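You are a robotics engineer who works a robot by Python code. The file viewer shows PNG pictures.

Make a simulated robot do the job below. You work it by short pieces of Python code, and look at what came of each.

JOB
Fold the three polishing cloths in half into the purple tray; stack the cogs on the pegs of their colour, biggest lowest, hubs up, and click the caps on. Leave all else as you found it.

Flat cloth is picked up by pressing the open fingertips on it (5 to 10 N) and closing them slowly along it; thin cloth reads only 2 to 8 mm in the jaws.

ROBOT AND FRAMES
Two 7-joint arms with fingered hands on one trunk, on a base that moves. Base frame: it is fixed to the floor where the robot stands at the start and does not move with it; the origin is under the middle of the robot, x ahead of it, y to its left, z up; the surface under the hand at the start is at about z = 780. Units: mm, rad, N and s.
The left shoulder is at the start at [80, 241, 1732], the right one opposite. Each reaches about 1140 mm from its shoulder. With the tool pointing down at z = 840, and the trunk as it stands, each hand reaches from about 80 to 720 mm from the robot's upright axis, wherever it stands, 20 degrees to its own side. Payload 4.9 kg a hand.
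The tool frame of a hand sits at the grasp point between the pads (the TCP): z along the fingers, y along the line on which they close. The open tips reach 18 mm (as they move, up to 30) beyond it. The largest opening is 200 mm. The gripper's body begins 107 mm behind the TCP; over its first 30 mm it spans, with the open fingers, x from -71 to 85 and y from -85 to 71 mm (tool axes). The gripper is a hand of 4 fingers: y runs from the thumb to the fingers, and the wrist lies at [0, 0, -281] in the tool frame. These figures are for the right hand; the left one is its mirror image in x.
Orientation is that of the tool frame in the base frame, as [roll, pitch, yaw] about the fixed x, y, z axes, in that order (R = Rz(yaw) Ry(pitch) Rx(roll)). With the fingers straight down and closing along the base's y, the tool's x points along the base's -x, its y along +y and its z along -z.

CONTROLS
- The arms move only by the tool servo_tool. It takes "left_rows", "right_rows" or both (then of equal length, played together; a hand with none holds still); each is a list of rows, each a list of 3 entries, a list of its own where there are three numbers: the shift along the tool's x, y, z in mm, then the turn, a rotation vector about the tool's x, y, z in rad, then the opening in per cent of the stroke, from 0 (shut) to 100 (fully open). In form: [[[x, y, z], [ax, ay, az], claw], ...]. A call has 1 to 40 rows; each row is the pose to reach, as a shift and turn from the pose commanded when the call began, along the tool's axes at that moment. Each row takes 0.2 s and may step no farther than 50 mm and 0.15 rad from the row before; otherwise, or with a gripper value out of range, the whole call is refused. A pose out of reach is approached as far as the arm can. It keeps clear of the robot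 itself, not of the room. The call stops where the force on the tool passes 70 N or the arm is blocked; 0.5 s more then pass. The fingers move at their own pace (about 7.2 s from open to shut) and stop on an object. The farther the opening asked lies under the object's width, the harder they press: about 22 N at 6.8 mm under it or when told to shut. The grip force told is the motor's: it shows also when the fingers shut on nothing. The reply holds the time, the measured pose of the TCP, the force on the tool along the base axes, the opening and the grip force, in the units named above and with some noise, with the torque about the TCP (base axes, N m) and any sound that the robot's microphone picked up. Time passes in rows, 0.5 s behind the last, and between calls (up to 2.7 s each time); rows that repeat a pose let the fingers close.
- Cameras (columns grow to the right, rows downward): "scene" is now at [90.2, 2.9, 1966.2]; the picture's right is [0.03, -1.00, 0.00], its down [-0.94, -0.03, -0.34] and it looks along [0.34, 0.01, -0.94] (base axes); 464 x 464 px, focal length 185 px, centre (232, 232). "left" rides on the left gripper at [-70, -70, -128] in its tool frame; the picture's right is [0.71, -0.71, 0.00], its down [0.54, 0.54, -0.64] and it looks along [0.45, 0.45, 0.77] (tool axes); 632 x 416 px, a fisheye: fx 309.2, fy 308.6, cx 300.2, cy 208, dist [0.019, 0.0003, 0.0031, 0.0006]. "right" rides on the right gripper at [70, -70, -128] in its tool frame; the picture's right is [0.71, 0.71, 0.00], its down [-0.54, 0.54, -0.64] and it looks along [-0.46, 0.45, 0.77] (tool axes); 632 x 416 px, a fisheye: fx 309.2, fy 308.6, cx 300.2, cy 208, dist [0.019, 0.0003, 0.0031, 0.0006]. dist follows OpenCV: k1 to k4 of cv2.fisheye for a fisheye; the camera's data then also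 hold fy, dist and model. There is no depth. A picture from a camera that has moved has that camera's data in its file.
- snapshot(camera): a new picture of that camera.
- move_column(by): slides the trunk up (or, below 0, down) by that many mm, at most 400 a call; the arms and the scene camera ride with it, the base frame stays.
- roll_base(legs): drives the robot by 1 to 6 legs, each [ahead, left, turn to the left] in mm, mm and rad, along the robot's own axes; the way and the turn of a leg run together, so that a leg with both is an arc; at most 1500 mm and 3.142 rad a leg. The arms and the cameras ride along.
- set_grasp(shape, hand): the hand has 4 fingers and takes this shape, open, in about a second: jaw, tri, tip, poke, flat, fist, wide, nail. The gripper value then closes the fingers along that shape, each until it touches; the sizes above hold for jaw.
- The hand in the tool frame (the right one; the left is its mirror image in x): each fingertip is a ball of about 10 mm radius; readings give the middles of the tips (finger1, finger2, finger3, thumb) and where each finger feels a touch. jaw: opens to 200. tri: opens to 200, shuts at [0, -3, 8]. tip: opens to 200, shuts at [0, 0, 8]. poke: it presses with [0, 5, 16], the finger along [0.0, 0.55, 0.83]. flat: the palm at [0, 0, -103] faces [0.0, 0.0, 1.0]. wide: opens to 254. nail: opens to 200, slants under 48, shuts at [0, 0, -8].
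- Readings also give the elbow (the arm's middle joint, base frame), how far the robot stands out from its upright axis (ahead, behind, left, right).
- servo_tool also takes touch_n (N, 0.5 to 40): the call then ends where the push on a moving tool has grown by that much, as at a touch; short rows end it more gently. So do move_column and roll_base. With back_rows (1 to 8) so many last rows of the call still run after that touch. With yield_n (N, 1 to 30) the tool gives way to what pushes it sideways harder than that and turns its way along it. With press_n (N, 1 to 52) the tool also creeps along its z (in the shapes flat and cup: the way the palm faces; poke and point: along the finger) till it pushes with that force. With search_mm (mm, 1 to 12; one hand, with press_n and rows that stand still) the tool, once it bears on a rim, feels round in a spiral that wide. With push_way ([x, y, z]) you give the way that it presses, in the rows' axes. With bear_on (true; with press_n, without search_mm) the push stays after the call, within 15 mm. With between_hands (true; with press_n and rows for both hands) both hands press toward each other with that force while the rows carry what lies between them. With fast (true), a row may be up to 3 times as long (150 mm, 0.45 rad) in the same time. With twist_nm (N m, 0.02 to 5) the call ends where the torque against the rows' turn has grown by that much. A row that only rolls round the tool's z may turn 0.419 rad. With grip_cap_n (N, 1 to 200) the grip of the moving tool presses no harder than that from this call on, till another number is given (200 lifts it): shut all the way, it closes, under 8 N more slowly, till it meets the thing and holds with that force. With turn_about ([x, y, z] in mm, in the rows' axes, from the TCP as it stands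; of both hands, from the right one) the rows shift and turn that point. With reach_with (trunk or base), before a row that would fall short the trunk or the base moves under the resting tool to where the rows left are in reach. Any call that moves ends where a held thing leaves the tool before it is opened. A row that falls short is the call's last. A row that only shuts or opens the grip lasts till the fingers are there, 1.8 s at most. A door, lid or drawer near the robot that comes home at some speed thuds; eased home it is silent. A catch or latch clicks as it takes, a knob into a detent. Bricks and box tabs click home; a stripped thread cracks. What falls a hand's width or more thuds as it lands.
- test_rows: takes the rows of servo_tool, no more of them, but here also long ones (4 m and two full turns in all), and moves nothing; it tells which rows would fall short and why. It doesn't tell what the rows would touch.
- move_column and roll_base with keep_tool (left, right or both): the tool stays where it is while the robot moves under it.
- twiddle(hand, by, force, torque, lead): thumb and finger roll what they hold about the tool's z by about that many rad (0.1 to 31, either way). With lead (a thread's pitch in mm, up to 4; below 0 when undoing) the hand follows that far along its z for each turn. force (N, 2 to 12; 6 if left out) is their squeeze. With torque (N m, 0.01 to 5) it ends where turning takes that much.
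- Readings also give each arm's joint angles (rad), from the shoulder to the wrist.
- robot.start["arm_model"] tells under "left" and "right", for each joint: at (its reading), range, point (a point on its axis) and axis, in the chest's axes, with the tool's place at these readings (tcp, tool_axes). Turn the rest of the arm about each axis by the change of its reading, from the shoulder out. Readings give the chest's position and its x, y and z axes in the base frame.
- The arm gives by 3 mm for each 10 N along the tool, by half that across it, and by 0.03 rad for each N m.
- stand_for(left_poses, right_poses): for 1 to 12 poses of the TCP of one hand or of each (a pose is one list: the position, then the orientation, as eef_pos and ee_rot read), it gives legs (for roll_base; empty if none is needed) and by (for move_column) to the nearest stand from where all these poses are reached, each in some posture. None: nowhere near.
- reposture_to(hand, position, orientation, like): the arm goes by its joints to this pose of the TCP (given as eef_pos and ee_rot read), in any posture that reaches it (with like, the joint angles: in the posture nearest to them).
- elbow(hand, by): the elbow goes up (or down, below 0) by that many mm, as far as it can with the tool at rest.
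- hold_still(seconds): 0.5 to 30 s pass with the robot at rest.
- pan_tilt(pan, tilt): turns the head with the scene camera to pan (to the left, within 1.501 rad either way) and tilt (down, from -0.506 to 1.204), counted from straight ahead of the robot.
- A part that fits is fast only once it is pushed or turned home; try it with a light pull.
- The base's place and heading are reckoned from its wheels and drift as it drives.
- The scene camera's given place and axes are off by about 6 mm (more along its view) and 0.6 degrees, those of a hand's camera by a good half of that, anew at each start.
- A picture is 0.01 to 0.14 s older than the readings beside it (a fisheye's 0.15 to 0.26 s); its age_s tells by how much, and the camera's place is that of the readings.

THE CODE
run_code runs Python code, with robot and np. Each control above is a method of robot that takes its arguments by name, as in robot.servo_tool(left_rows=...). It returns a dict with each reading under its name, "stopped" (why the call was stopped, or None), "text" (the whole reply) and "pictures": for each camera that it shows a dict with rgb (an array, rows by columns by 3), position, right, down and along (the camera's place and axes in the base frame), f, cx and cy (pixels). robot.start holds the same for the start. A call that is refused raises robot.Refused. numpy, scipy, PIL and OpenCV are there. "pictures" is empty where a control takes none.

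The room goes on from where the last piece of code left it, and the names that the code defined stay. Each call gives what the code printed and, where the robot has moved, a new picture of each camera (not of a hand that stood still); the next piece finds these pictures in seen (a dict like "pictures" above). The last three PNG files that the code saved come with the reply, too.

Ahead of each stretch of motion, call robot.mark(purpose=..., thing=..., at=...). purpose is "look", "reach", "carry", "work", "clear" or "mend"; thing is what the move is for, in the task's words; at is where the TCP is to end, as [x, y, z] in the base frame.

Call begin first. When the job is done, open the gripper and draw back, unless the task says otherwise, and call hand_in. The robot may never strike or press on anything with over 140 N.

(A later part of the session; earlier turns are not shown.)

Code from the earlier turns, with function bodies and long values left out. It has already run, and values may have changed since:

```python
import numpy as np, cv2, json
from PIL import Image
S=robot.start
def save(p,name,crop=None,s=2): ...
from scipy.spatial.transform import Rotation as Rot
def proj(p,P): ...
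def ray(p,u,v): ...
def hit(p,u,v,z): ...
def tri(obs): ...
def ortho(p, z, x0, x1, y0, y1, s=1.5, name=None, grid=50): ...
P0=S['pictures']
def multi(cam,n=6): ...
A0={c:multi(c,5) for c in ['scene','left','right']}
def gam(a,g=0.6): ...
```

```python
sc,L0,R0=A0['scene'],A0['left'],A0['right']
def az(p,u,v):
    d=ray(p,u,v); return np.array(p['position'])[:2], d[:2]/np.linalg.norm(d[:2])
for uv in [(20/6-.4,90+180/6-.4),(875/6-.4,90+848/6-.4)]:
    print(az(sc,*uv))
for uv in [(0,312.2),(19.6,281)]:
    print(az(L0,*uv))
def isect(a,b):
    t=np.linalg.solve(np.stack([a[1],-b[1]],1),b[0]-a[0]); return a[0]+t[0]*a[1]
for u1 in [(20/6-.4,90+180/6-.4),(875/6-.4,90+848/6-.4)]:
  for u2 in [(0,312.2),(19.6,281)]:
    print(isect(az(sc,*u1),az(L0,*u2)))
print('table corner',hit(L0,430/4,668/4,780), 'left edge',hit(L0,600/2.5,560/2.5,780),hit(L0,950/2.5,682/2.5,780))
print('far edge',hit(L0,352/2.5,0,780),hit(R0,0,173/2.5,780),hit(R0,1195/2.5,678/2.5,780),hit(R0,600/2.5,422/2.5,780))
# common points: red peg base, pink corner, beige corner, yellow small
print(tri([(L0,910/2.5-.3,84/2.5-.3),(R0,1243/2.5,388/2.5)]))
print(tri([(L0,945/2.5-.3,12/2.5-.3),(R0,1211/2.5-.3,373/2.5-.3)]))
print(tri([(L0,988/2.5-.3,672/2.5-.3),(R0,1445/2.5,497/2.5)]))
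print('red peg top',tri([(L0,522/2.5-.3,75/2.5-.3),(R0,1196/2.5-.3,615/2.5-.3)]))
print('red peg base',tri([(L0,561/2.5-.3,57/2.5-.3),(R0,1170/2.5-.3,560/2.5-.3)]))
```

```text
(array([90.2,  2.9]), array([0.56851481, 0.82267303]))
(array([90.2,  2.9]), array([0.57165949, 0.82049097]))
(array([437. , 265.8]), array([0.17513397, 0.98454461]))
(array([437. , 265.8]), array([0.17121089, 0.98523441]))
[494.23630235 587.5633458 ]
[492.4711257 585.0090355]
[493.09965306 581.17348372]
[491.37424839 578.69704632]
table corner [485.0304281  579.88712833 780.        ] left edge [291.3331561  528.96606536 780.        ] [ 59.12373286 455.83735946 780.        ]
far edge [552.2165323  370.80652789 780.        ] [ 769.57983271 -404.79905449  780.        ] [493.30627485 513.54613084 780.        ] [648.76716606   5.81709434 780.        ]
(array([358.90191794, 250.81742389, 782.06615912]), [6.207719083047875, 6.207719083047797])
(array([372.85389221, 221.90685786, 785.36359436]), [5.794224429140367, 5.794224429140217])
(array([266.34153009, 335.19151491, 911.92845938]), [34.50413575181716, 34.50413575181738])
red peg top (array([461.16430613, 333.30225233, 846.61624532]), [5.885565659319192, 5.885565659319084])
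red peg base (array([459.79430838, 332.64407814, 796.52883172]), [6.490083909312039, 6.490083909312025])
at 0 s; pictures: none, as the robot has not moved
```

```python
PSI=0.285
def Rz(a): return Rot.from_euler('z',a).as_matrix()
def T2B(p): return Rz(PSI)@np.array(p,float)
def B2T(p): return Rz(-PSI)@np.array(p,float)
def camT(p):
    q=dict(p)
    for k in('position','right','down','along'): q[k]=B2T(p[k])
    return q
AM=S['arm_model']
def fk(h,q):
    m=AM[h]; R=np.eye(3); t=np.zeros(3); pts=[]; axs=[]
    for i in range(7):
        a=np.array(m['axis'][i]); a/=np.linalg.norm(a); p=np.array(m['point'][i])
        pts.append(R@p+t); axs.append(R@a)
        Ri=Rot.from_rotvec(a*(q[i]-m['at'][i])).as_matrix()
        t=R@(p-Ri@p)+t; R=R@Ri
    return R@np.array(m['tcp'])+t, R@np.array(m['tool_axes']).T, np.array(pts), np.array(axs)
for h in AM:
    p,R,pts,ax=fk(h,AM[h]['at']); print(h,np.linalg.norm(pts[3]-pts[1]),np.linalg.norm(pts[5]-pts[3]))
    p,R,pts,ax=fk(h,[0,0,0,0,0,0,0]); print(p.round(),pts.round())
# finger geometry in tool frame from right camera
ct=dict(R0); ct['position']=np.array([70,-70,-128.]); 
Rr=Rot.from_euler('xyz',S['right_ee_rot']).as_matrix()
for k in('right','down','along'): ct[k]=Rr.T@np.array(R0[k])
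print({k:np.round(ct[k],3) for k in('right','down','along')}, Rr.T@(np.array(R0['position'])-S['right_eef_pos']))
# side view of finger1 on plane y=0 / y=-12
def planeview(p,o,ex,ey,w,h,s=4):
    a=np.arange(int(w*s))/s; b=np.arange(int(h*s))/s
    Aa,Bb=np.meshgrid(a,b); P=np.array(o)+Aa[...,None]*np.array(ex)+Bb[...,None]*np.array(ey)
    uv=proj(p,P).astype(np.float32); return cv2.remap(p['rgb'],uv[...,0],uv[...,1],cv2.INTER_CUBIC)
im=planeview(ct,[-160,0,-140],[1,0,0],[0,0,1],320,170,4).copy()
for x in range(-160,160,20): cv2.line(im,((x+160)*4,0),((x+160)*4,680),(255,255,255),1); cv2.putText(im,str(x),((x+160)*4+2,12),0,.4,(255,255,0),1)
for z in range(-140,30,20): cv2.line(im,(0,(z+140)*4),(1280,(z+140)*4),(255,255,255),1); cv2.putText(im,str(z),(2,(z+140)*4-2),0,.4,(255,255,0),1)
Image.fromarray(im).save('f.png')
ortho(camT(L0),780,400,640,100,430,4.5,'ol.png',50)
ortho(camT(R0),780,400,640,-400,230,2.6,'or.png',50);
```

```text
left 449.051634002149 414.89340799776517
[   79.   241. -1140.] [[  76.  240.  111.]
 [  77.  240.    0.]
 [  77.  240. -134.]
 [ 119.  240. -447.]
 [  78.  240. -579.]
 [  78.  240. -860.]
 [  78.  240. -930.]]
right 449.10824975722727 414.88221220004124
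[   79.  -241. -1141.] [[  76. -242.  110.]
 [  77. -242.    0.]
 [  77. -242. -134.]
 [ 119. -242. -447.]
 [  78. -242. -579.]
 [  78. -241. -860.]
 [  79. -241. -930.]]
{'right': array([0.706, 0.708, 0.001]), 'down': array([-0.543,  0.542, -0.641]), 'along': array([-0.455,  0.452,  0.767])} [  70.50908911  -70.19588952 -128.0878427 ]
at 0 s; pictures: f.png, ol.png, or.png
```

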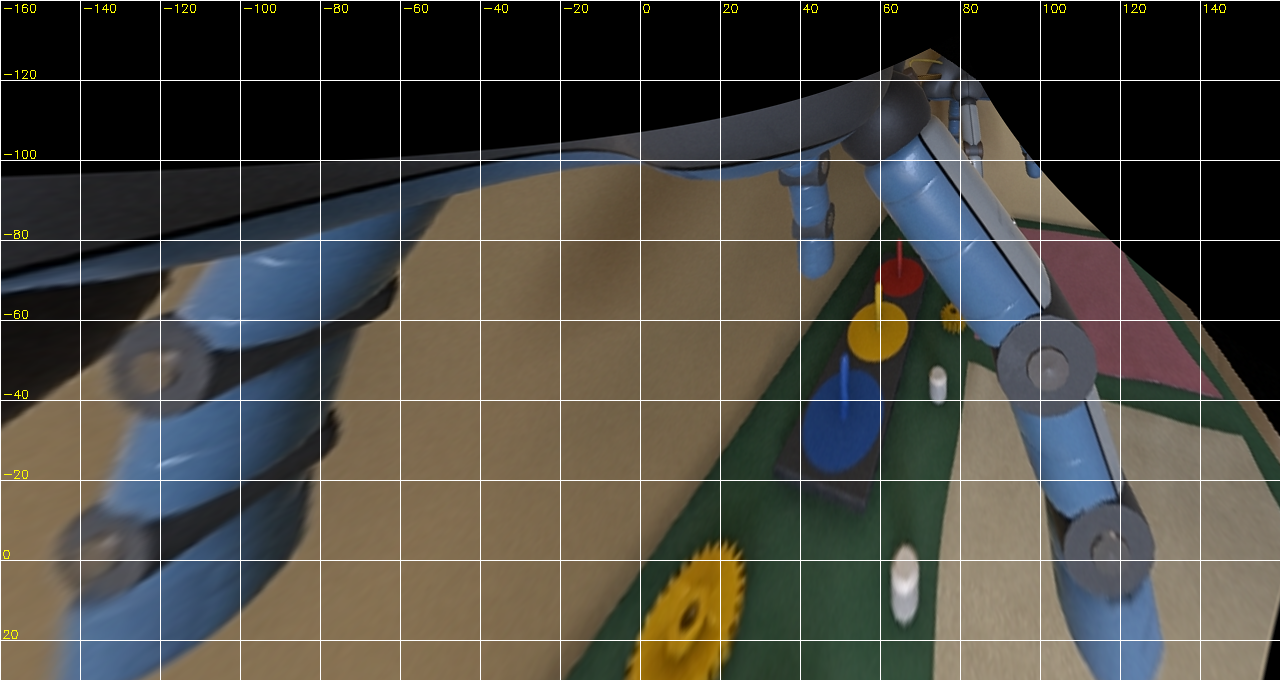

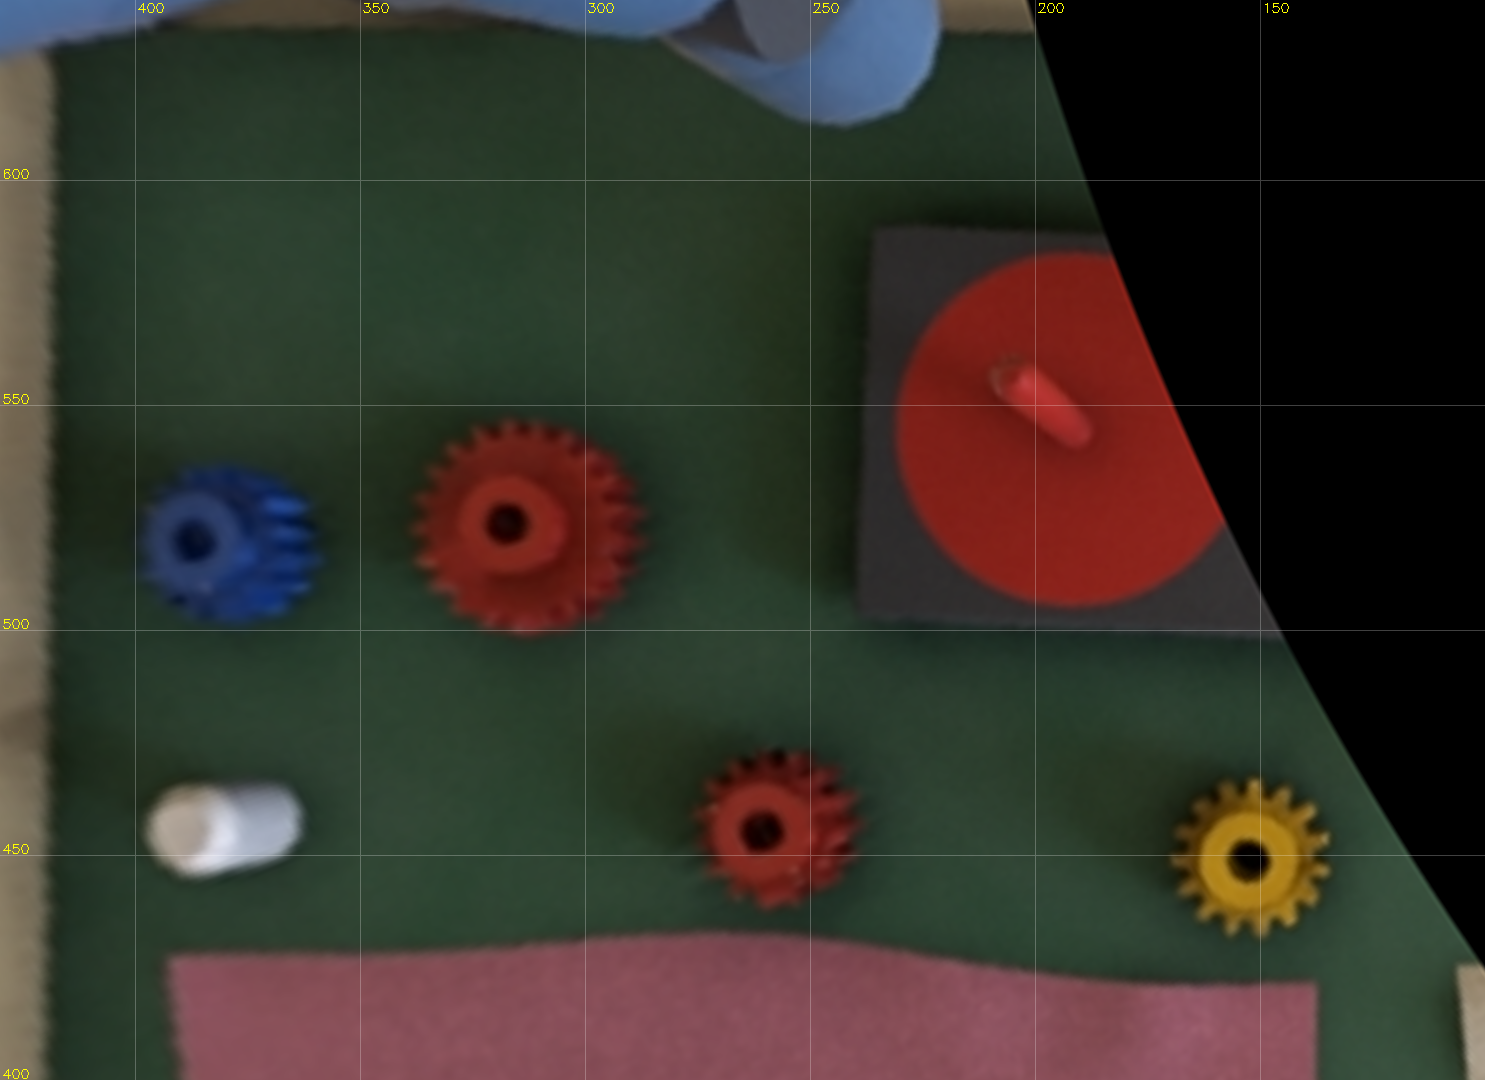

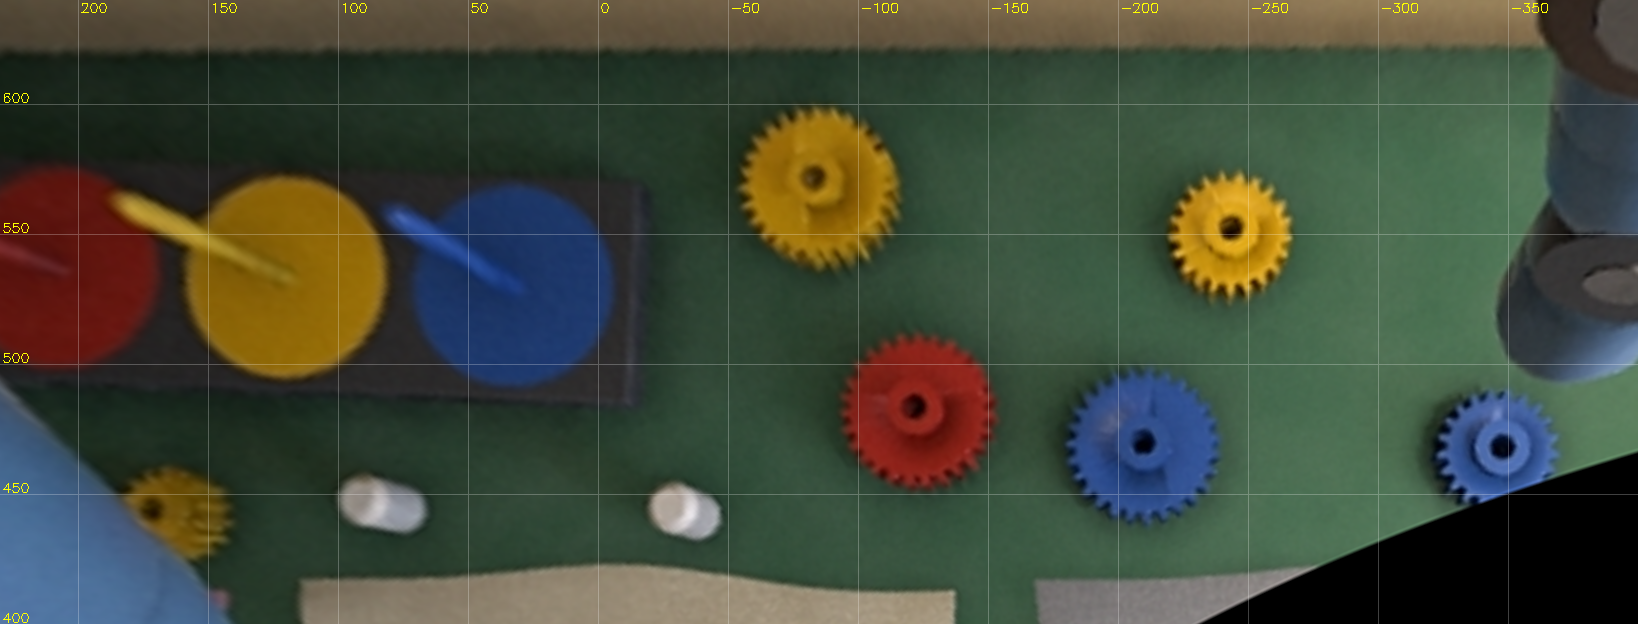

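```python
ST=dict(S)
LOG=[]   # stored pictures
def upd(r,quiet=False):
    global ST
    ST.update({k:v for k,v in r.items() if k not in('pictures',)})
    if not quiet:
        s='t=%.1f stopped=%s'%(r.get('time_s',0),r.get('stopped'))
        for h in('left','right'):
            if h+'_eef_pos' in r:
                s+='\n %s T%s F%s open %.1f grip %.1f'%(h,B2T(r[h+'_eef_pos']).round(1),B2T(r[h+'_ft_force']).round(1),r[h+'_opening'],r[h+'_gripper_force'])
        print(s)
    return r
robot.mark(purpose='reach',thing='grey polishing cloth',at=T2B([297,-297,800]).tolist())
r=upd(robot.roll_base(legs=[[-87,-130,0]]))
print(r['text'])
A1={c:multi(c,4) for c in ['scene','left','right']}
ortho(camT(A1['scene']),783,50,700,-700,450,1.4,'os.png');
```

```text
t=2.6 stopped=None
 left T[325.3 117.6 962.7] F[0.3 1.  1.4] open 199.9 grip 0.1
 right T[ 345.9 -267.6 1015.4] F[ 0.4  0.9 -0.4] open 199.9 grip 0.1
time_s: 2.6
left_eef_pos: [279.1, 204.3, 962.7]
left_ee_rot: [3.142, 0.0, 3.14]
left_ft_force: [0.0, 1.0, 1.4]
left_ft_torque: [0.03, 0.07, 0.13]
left_opening: 199.9
left_gripper_force: 0.1
left_shape: jaw
left_fingertips: [[-110.2, -0.3, 8.6], [0.6, 109.7, 7.9], [110.1, -0.4, 8.4], [-0.4, -110.7, 8.5]]
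left_joint angles: [0.26, -0.342, 0.038, 1.885, 0.014, -1.543, 1.272]
left_elbow: [-115.0, 84.0, 1297.0]
right_eef_pos: [407.2, -159.6, 1015.4]
right_ee_rot: [-3.142, -0.002, -3.14]
right_ft_force: [0.1, 1.0, -0.4]
right_ft_torque: [-0.26, 0.07, -0.05]
right_opening: 199.9
right_gripper_force: 0.1
right_shape: jaw
right_fingertips: [[109.2, -0.6, 8.0], [-1.0, 108.5, 8.3], [-109.5, 0.0, 9.0], [0.3, -110.2, 7.8]]
right_joint angles: [-0.4, 0.021, -0.075, 1.677, 0.002, -1.698, -1.098]
right_elbow: [38.0, -348.0, 1286.0]
trunk travel left (down, up): [-750.0, 90.0]
robot x, y, heading: [-88.3, -130.3, 0.0]
stands out: [620.0, 300.0, 460.0, 340.0]
chest position: [-85.9, -131.0, 1731.7]
chest axes: [[1.0, -0.0007, -0.0009], [0.0007, 1.0, 0.0006], [0.0009, -0.0006, 1.0]]
head pan, tilt: [0.031, 1.22]
at 3 s; pictures: scene, right, left, os.png
```

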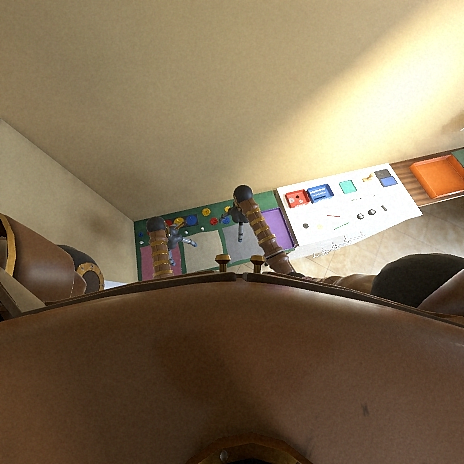

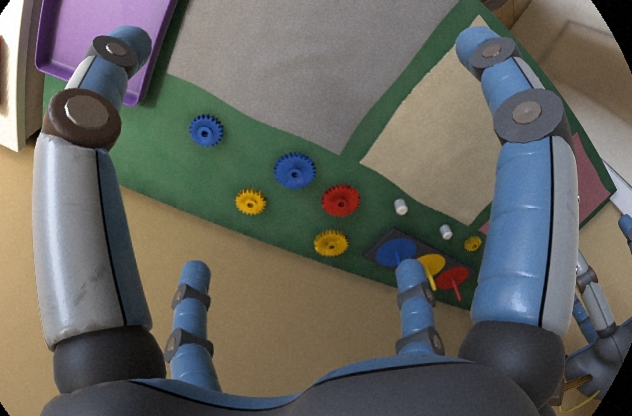

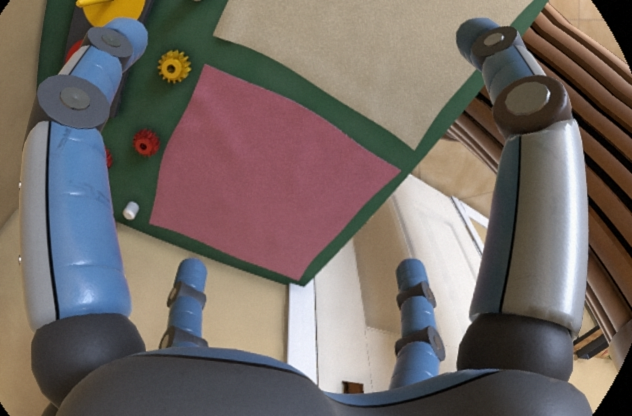

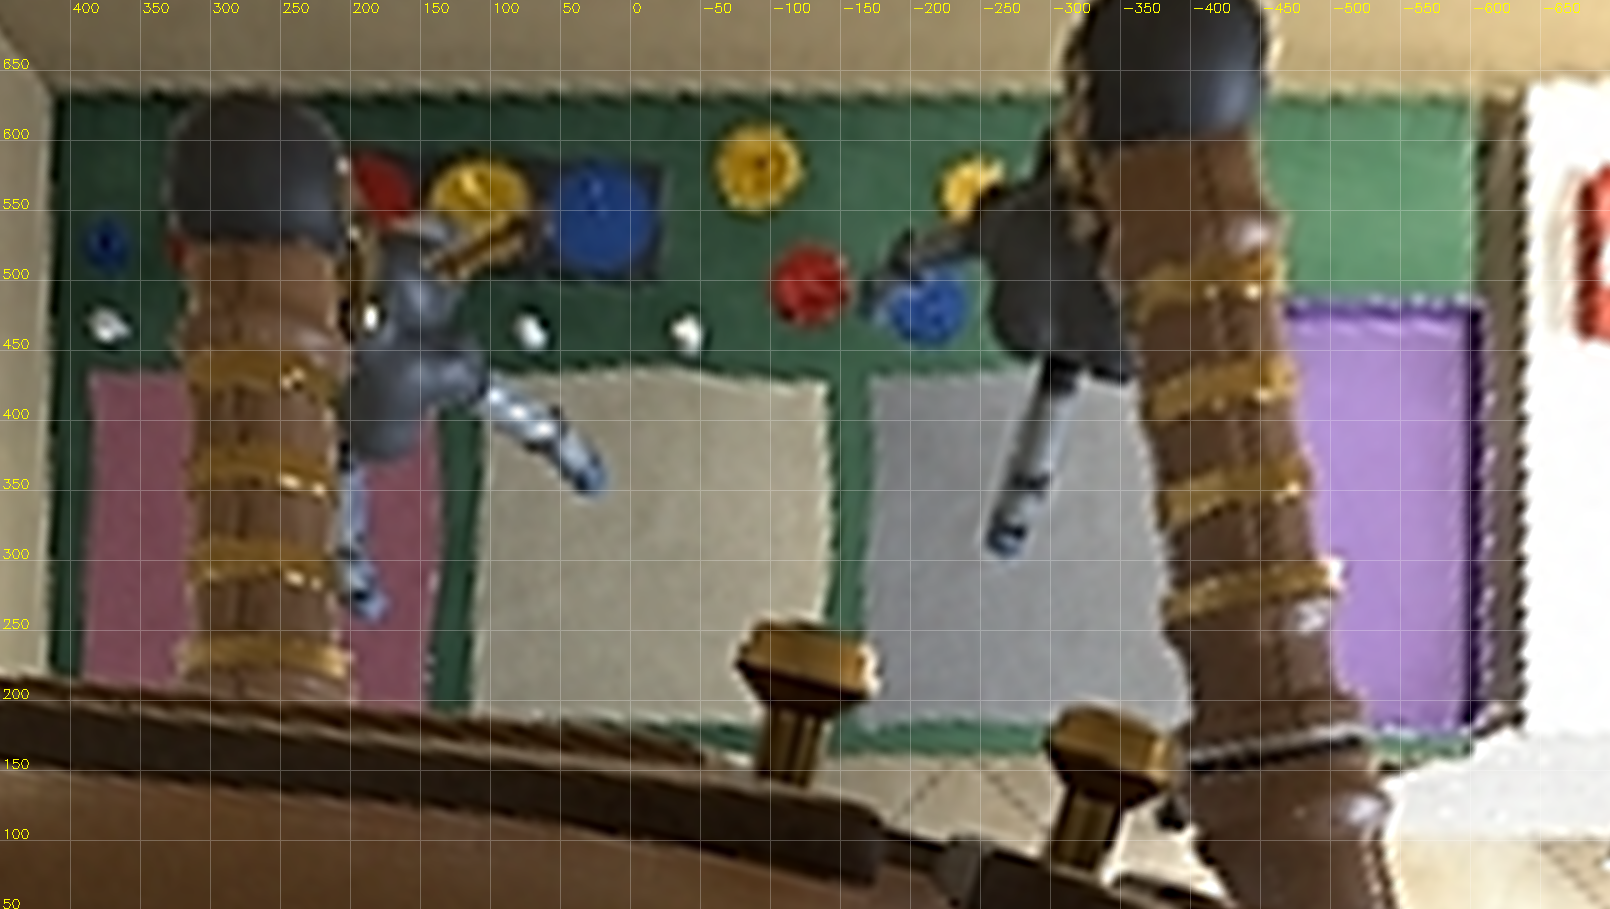

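```python
ortho(camT(A1['right']),783,130,650,-650,300,1.7,'or.png');
ortho(camT(A1['left']),783,130,650,-200,450,1.9,'ol.png');
save(A1['right'],'r.png',(0,0,316,208),5)
```

```text
at 3 s; pictures: or.png, ol.png, r.png
```

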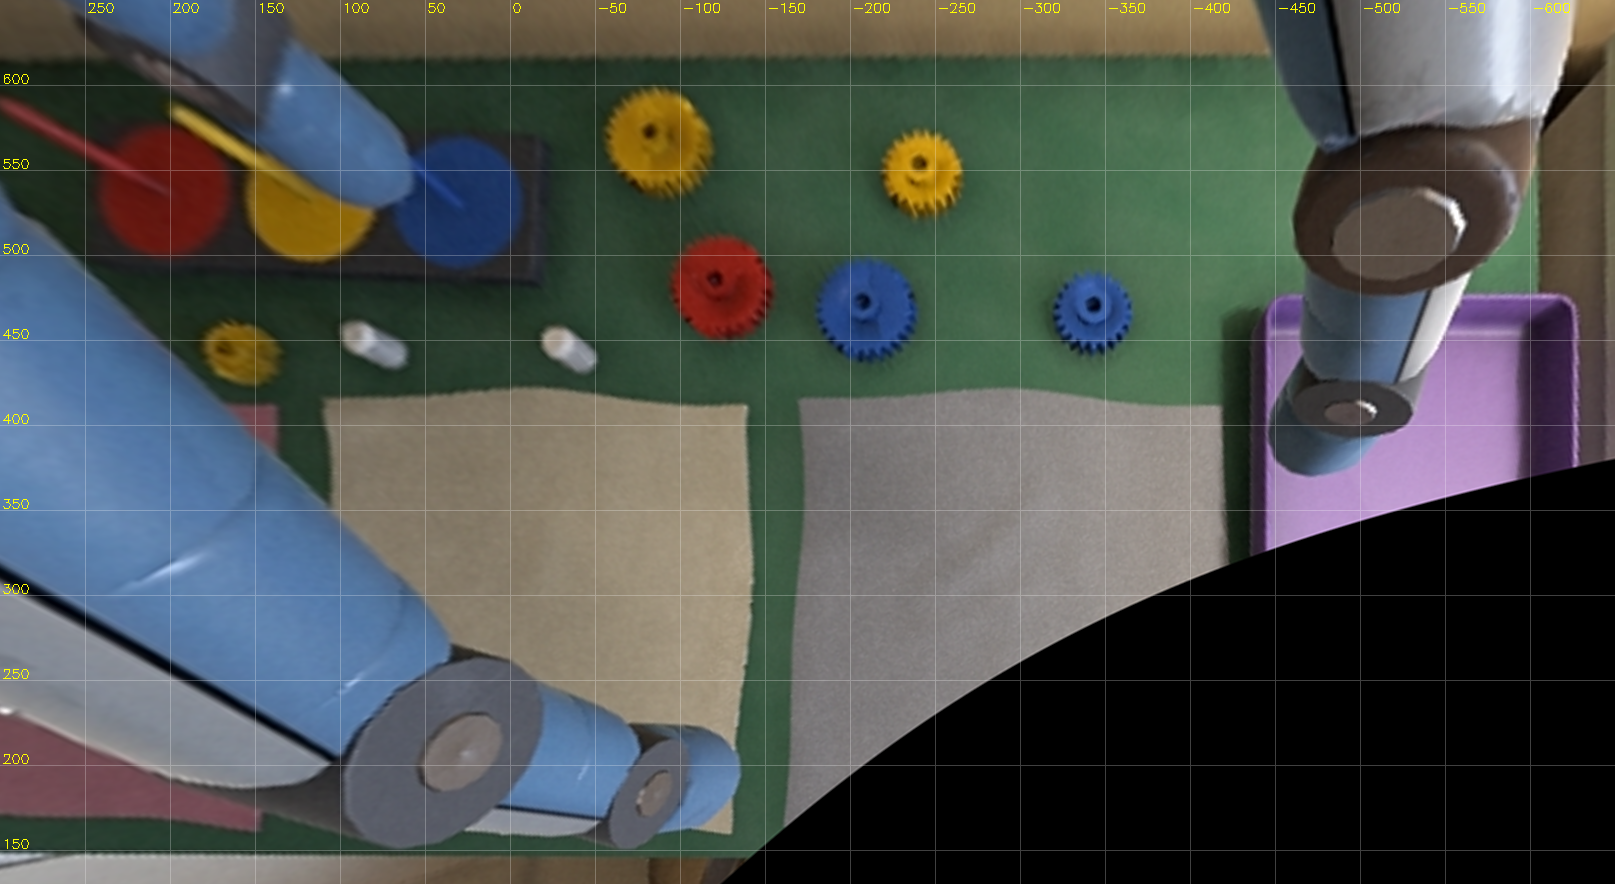

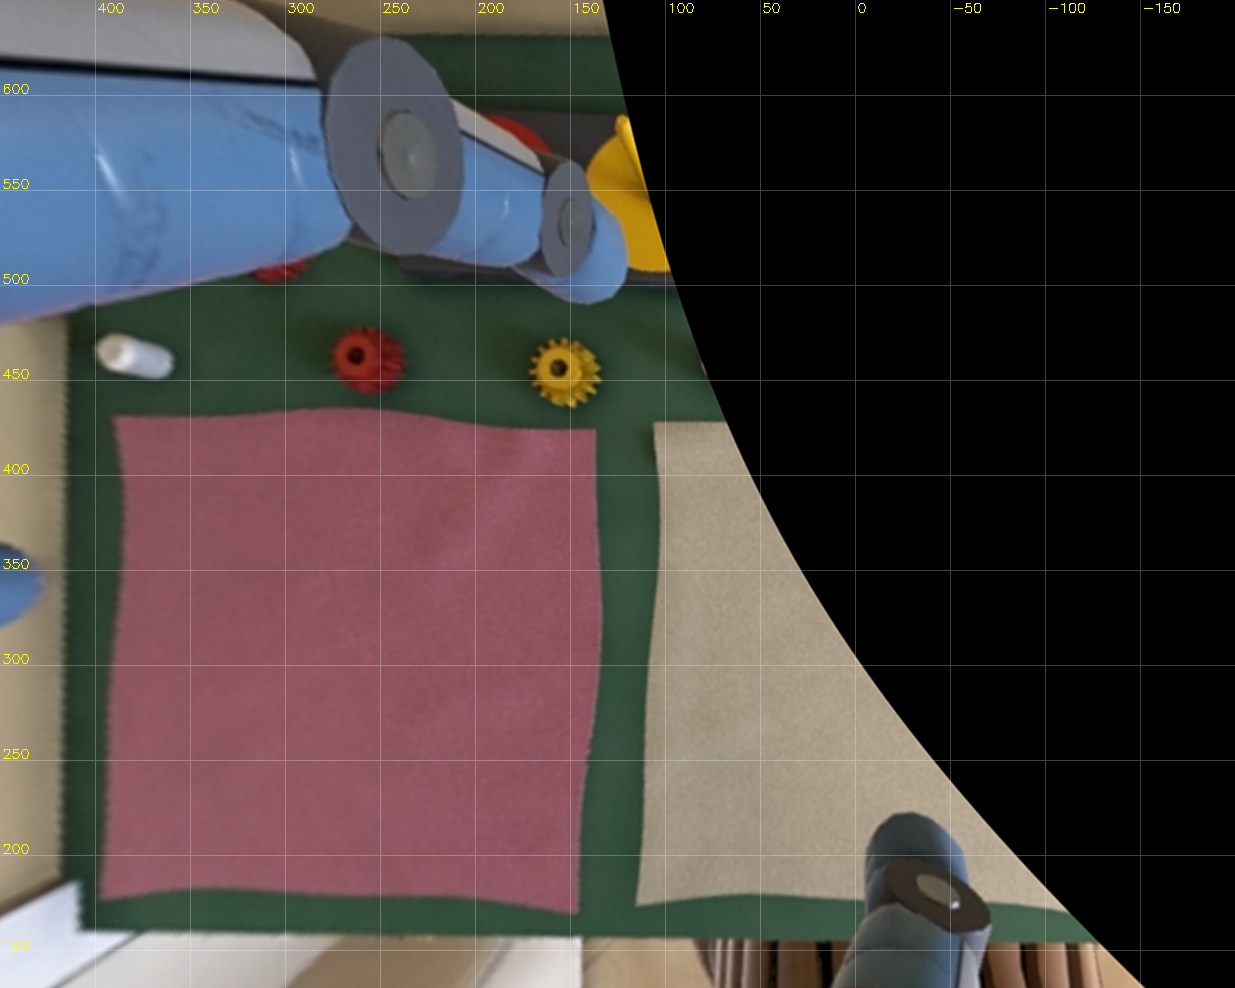

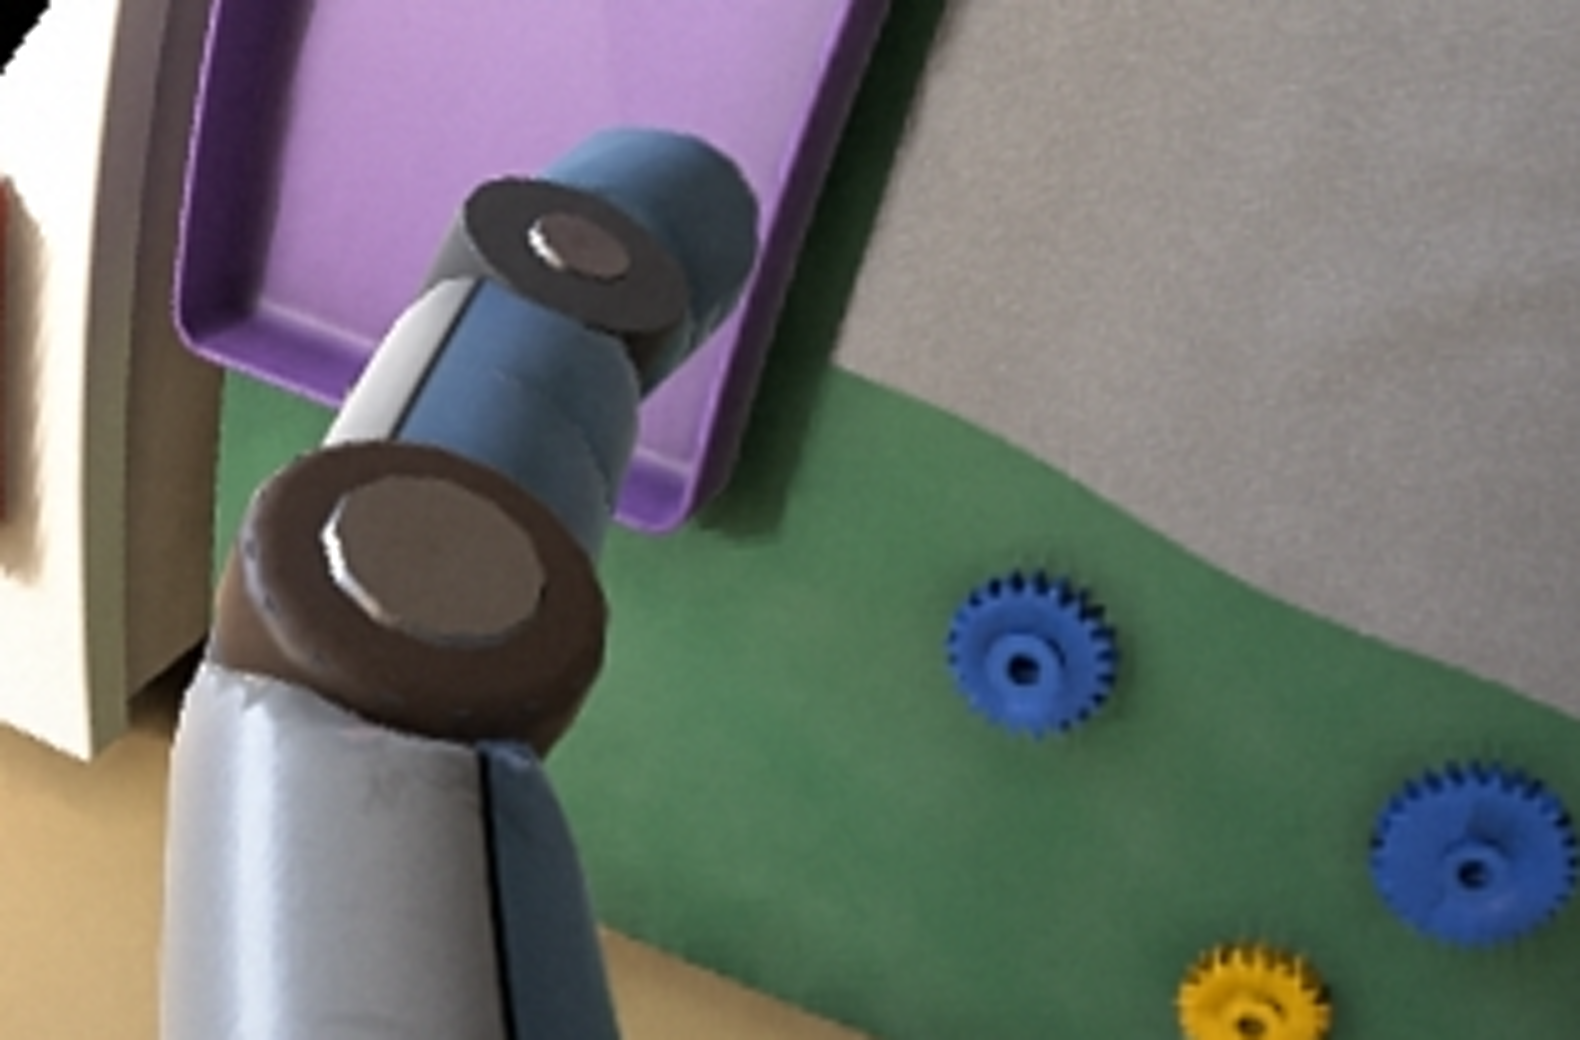

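```python
def keep(cam,p,tag):
    LOG.append(dict(cam=cam,p=p,tag=tag,pos=np.array(ST[cam+'_eef_pos']) if cam!='scene' else None,rot=np.array(ST[cam+'_ee_rot']) if cam!='scene' else None,base=ST['robot x, y, heading']))
    return p
for c in('left','right'):
    LOG.append(dict(cam=c,p=A0[c],tag='A0',pos=np.array(S[c+'_eef_pos']),rot=np.array(S[c+'_ee_rot']),base=S['robot x, y, heading']))
    keep(c,A1[c],'A1')
for h in('left','right'):
    r=upd(robot.set_grasp(shape='tip',hand=h))
    print(r[h+'_fingertips'])
```

```text
t=3.5 stopped=None
 left T[327.  118.8 961.9] F[ 0.4  0.2 -0.2] open 199.9 grip 0.0
 right T[ 347.8 -266.3 1015. ] F[-0.1  1.  -1. ] open 199.9 grip 0.0
[[-144.4, -0.6, -11.1], [0.6, 109.7, 7.9], [144.1, -0.5, -11.8], [-0.4, -110.7, 8.5]]
t=4.4 stopped=None
 left T[326.8 118.8 962. ] F[ 0.4  0.2 -0.2] open 199.6 grip 0.1
 right T[ 347.7 -266.3 1015.1] F[-0.2  1.  -0.9] open 199.9 grip 0.0
[[143.4, 0.2, -11.7], [-1.0, 108.5, 8.3], [-144.4, 0.6, -11.4], [0.3, -110.2, 7.8]]
at 4 s; pictures: scene
```

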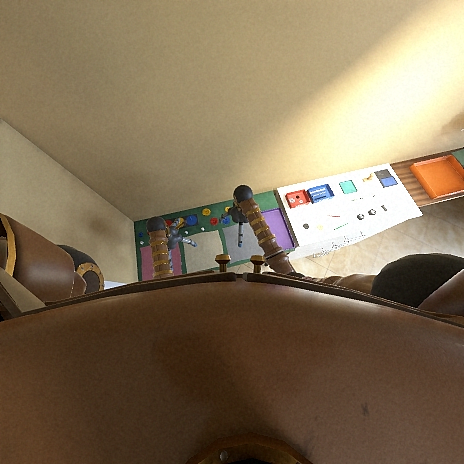

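```python
from scipy.spatial.transform import Slerp
from scipy.ndimage import gaussian_filter1d
D2R=np.pi/180
def Rd(th,tx=0,ty=0):
    return Rz(th*D2R)@np.diag([-1.,1,-1])@Rot.from_rotvec([tx*D2R,0,0]).as_matrix()@Rot.from_rotvec([0,ty*D2R,0]).as_matrix()
def cur(h):
    return B2T(ST[h+'_eef_pos']), Rz(-PSI)@Rot.from_euler('xyz',ST[h+'_ee_rot']).as_matrix()
def relrow(p0,R0_,p,R,g):
    return [(R0_.T@(np.array(p)-p0)).round(2).tolist(), Rot.from_matrix(R0_.T@R).as_rotvec().round(4).tolist(), float(g)]
GR={'left':100.,'right':100.}
def plan(W,v=42,w=0.125,blend=0.6,ease=True,start=None,nmin=1):
    """W: {hand:[(pos,R,grip),...]} equal lengths. returns {hand:[(p,R,g)]}"""
    hs=list(W); P={};Q={};G={}
    for h in hs:
        p0,R0_=start[h] if start else cur(h)
        P[h]=np.array([p0]+[np.array(x[0],float) for x in W[h]]); Q[h]=Rot.from_matrix([R0_]+[x[1] for x in W[h]]); G[h]=[x[2] for x in W[h]]
    n=len(P[hs[0]])-1
    c=np.array([max(max(np.linalg.norm(P[h][i+1]-P[h][i])/v,(Q[h][i].inv()*Q[h][i+1]).magnitude()/w) for h in hs) for i in range(n)]); c=np.maximum(c,1e-3)
    s=np.r_[0,np.cumsum(c)]; L=s[-1]; M=800; sd=np.linspace(0,L,M+1)
    N=max(nmin,int(np.ceil(L+(1.3 if ease and L>1.5 else 0))))
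    if ease and N>=4:
        sp=np.ones(N); sp[0]=0.55; sp[-1]=0.35; sp[-2]=0.8
    else: sp=np.ones(N)
    sk=np.cumsum(sp)/sp.sum()*L
    out={}
    for h in hs:
        pd=np.stack([np.interp(sd,s,P[h][:,k]) for k in range(3)],1)
        if blend>0 and n>1:
            ext=np.vstack([2*pd[0]-pd[:0:-1],pd,2*pd[-1]-pd[-2::-1]])
            pd=gaussian_filter1d(ext,min(blend/L*M,M/5),axis=0)[M:2*M+1]
        pk=np.stack([np.interp(sk,sd,pd[:,k]) for k in range(3)],1)
        Rk=Slerp(s,Q[h])(np.clip(sk,0,L)).as_matrix()
        gk=[G[h][min(n-1,int(np.searchsorted(s,x-1e-9))-1)] for x in sk]
        out[h]=list(zip(pk,Rk,gk))
    return out
def rows_of(pl,start=None):
    kw={}
    for h in pl:
        p0,R0_=start[h] if start else cur(h)
        kw[h+'_rows']=[relrow(p0,R0_,p,R,g) for p,R,g in pl[h]]
    return kw
def test(W):
    r=robot.test_rows(**rows_of(W)); print(r['text']); return r
def go(W,v=42,w=0.125,blend=0.6,ease=True,hold=0,quiet=False,**kw):
    pl=plan(W,v,w,blend,ease)
    for h in pl: pl[h]=pl[h]+[pl[h][-1]]*hold; GR[h]=pl[h][-1][2]
    return upd(robot.servo_tool(**rows_of(pl),**kw),quiet)
# capsule model of the hand (tool frame)
def finger(r,z=8):
    b=np.array([54,-118.]); j2=np.array([r,z-32.]); 
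    if r>125: return [b,np.array([108,-73.]),np.array([130,-40.]),np.array([144,-11.5])]
    d=np.linalg.norm(j2-b); e=(j2-b)/d; a=(70**2-40**2+d*d)/(2*d); hh=np.sqrt(max(70**2-a*a,0))
    return [b,b+a*e+hh*np.array([e[1],-e[0]]),j2,np.array([r,z])]
def hand_pts(h,shape,op):
    r=op/2+10; out=[]
    for dx,dy in[(1,0),(0,1),(-1,0),(0,-1)]:
        f=finger(144 if(shape=='tip' and dx) else r); rad=[16,12,11,10]
        for i in range(3):
            for t in np.linspace(0,1,7):
                q=f[i]*(1-t)+f[i+1]*t; out.append([dx*q[0],dy*q[0],q[1],rad[i]*(1-t)+rad[i+1]*t])
    for a in np.arange(0,360,22.5)*D2R: out.append([38*np.cos(a),38*np.sin(a),-127,20])
    for z in np.arange(-150,-290,-20): out.append([0,0,z,42])
    sx=1 if h=='right' else -1
    out+= [[70*sx,-70,-128,18],[55*sx,-55,-145,12],[40*sx,-40,-160,12]]
    return np.array(out)
def world_pts(h,shape,op,p,R):
    a=hand_pts(h,shape,op); return np.c_[a[:,:3]@R.T+np.array(p),a[:,3]]
def clear(a,b): return (np.linalg.norm(a[:,None,:3]-b[None,:,:3],axis=2)-a[:,None,3]-b[None,:,3]).min()
for D in(180,190,200):
  for al in(-15,-18,-22):
    print(D,al,[round(clear(world_pts('left','tip',op,[D,0,0],Rd(al,tx)),world_pts('right','tip',op,[0,0,0],Rd(al,tx)))) for op,tx in[(60,0),(0,0),(0,30),(40,30)]])
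dz=230
W={'left':[([420,-100,1040],Rd(-18),30),([389,-292,1040],Rd(-18),30),([389,-292,800+dz],Rd(-18),30),([389,-292,950+dz],Rd(-18),30),([409,-590,950+dz],Rd(-18,10),30),([409,-570,880+dz],Rd(-18,20),30),([409,-495,825+dz],Rd(-18,30),30)],
   'right':[([220,-288,1040],Rd(-18),30),([199,-288,1040],Rd(-18),30),([199,-288,800+dz],Rd(-18),30),([199,-288,950+dz],Rd(-18),30),([219,-590,950+dz],Rd(-18,10),30),([219,-570,880+dz],Rd(-18,20),30),([219,-495,825+dz],Rd(-18,30),30)]}
r=test(W)
```

```text
180 -15 [10, 20, 10, 9]
180 -18 [11, 21, 8, 6]
180 -22 [12, 23, 7, 1]
190 -15 [20, 23, 16, 16]
190 -18 [21, 30, 17, 15]
190 -22 [21, 32, 16, 10]
200 -15 [26, 26, 19, 19]
200 -18 [30, 36, 26, 25]
200 -22 [30, 41, 26, 20]
every row is in reach
left fingertips at the last pose, as now bent (base frame): [[675.0, -359.0, 1066.0], [533.0, -270.0, 993.0], [384.0, -351.0, 1066.0], [527.0, -461.0, 1103.0]]
right fingertips at the last pose, as now bent (base frame): [[204.0, -405.0, 1066.0], [350.0, -324.0, 994.0], [492.0, -413.0, 1066.0], [345.0, -514.0, 1103.0]]
at 4 s; pictures: scene
```

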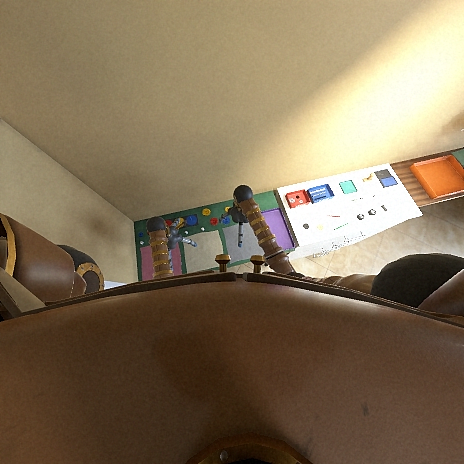

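```python
def check(pl,shapes=('tip','tip')):
    op={h:ST[h+'_opening'] for h in('left','right')}; out=[]
    n=len(next(iter(pl.values())))
    for i in range(n):
        pts={}
        for h,sh in zip(('left','right'),shapes):
            if h in pl:
                p,R,g=pl[h][i]; op[h]+=np.clip(g*2-op[h],-5.2,5.2)
            else: p,R=cur(h)
            pts[h]=world_pts(h,sh,op[h],p,R)
        a=np.vstack(list(pts.values()))
        out.append([clear(pts['left'],pts['right']),628-(a[:,0]+a[:,3]).max(),418-(a[:,1]+a[:,3]).max(),(a[:,2]-a[:,3]).min()-783])
    out=np.array(out); print('rows',n,'min hands/far wall/left wall/table',out.min(0).round(),out.argmin(0)); return out
W={'left':[([400,-130,1005],Rd(-18),30),([389,-292,1015],Rd(-18),30)],
   'right':[([215,-286,1015],Rd(-18),30),([199,-288,1015],Rd(-18),30)]}
pl=plan(W,v=18,blend=2); o=check(pl); print(o[:,0].round())
if o[:,0].min()>12:
    robot.mark(purpose='reach',thing='grey polishing cloth',at=T2B([389,-292,800]).tolist())
    r=go(W,v=18,blend=2); print(r['text'])
```

```text
rows 25 min hands/far wall/left wall/table [ 18.  85. 195. 162.] [23 16  0  0]
[165. 150. 135. 120. 104.  90.  77.  66.  59.  56.  59.  65.  75.  85.
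  87.  75.  62.  49.  37.  27.  20.  18.  18.  18.  19.]
t=10.7 stopped=None
 left T[ 387.4 -292.4 1015.5] F[-0.7 -0.9 -0.2] open 59.2 grip 0.1
 right T[ 197.  -289.3 1015.4] F[ 0.5  0.6 -1.2] open 58.1 grip 0.1
time_s: 10.7
left_eef_pos: [454.0, -171.7, 1015.5]
left_ee_rot: [3.14, 0.0, 3.117]
left_ft_force: [-0.4, -1.1, -0.2]
left_ft_torque: [0.24, 0.17, -0.01]
left_opening: 59.2
left_gripper_force: 0.1
left_shape: tip
left_fingertips: [[-145.5, -0.1, -13.2], [0.0, 38.9, 7.7], [143.5, -0.2, -10.6], [0.3, -39.5, 7.7]]
left_joint angles: [-0.148, 0.208, -0.492, 1.478, 0.096, -1.66, 2.185]
left_elbow: [116.0, 73.0, 1302.0]
right_eef_pos: [270.4, -222.2, 1015.4]
right_ee_rot: [-3.142, -0.002, 3.117]
right_ft_force: [0.3, 0.7, -1.2]
right_ft_torque: [-0.09, 0.11, -0.06]
right_opening: 58.1
right_gripper_force: 0.1
right_shape: tip
right_fingertips: [[146.2, -0.2, -13.0], [-0.4, 38.6, 8.1], [-145.8, 0.4, -13.1], [0.4, -38.6, 8.3]]
right_joint angles: [-0.396, -0.323, -0.072, 1.998, -0.023, -1.676, -1.086]
right_elbow: [-103.0, -407.0, 1295.0]
left joints allow a turn about the tool's z of: [6.109, -0.873]
right joints allow a turn about the tool's z of: [2.443, -2.094]
trunk travel left (down, up): [-750.0, 90.0]
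robot x, y, heading: [-88.0, -129.9, 0.0]
stands out: [700.0, 300.0, 330.0, 350.0]
chest position: [-83.4, -130.4, 1731.7]
chest axes: [[1.0, -0.0005, -0.0022], [0.0005, 1.0, 0.0004], [0.0022, -0.0004, 1.0]]
head pan, tilt: [0.031, 1.22]
at 11 s; pictures: scene, right, left
```

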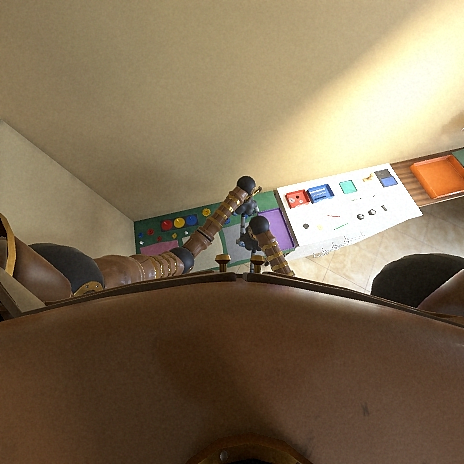

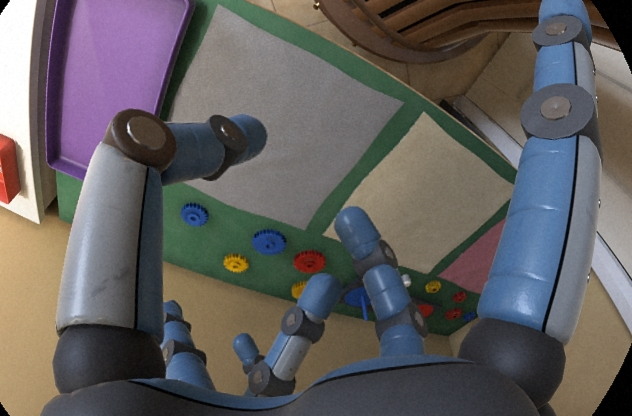

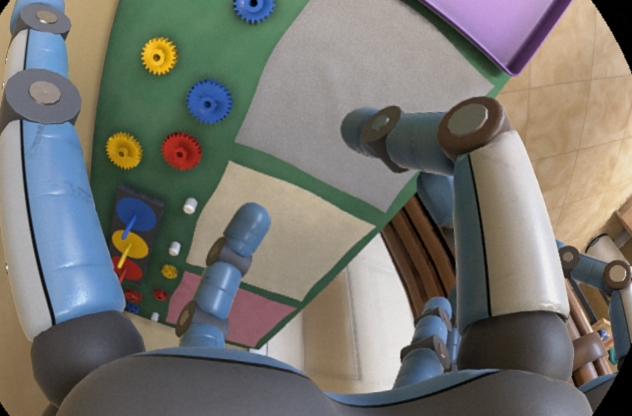

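```python
A2={c:multi(c,4) for c in ['left','right']}
for c in A2: keep(c,A2[c],'A2')
def camtool(p,h):
    q=dict(p); Rr=Rot.from_euler('xyz',ST[h+'_ee_rot']).as_matrix()
    q['position']=Rr.T@(np.array(p['position'])-ST[h+'_eef_pos'])
    for k in('right','down','along'): q[k]=Rr.T@np.array(p[k])
    return q
ctR=camtool(A2['right'],'right'); ctL=camtool(A2['left'],'left')
def onplane(p,u,v,ax,val):
    d=ray(p,u,v); o=p['position']; return (o+d*(val-o[ax])/d[ax]).round(1)
for uv in[(146,133),(231,134)]: print('thumb',onplane(ctR,*uv,0,12))
print('thumb base',onplane(ctR,108,365,0,0))
for uv in[(553,108),(556,29)]: print('side',onplane(ctR,*uv,1,-12))
ortho(camT(A2['right']),783,130,650,-650,-50,2,'or.png');
ortho(camT(A2['left']),783,130,650,-650,-50,2,'ol.png');
```

```text
thumb [ 12.  -77.3 -49.5]
thumb [ 12.  -51.6 -16.2]
thumb base [   0.   -57.6 -109.6]
side [102.9 -12.  -66.4]
side [131.2 -12.  -37.8]
at 11 s; pictures: or.png, ol.png
```

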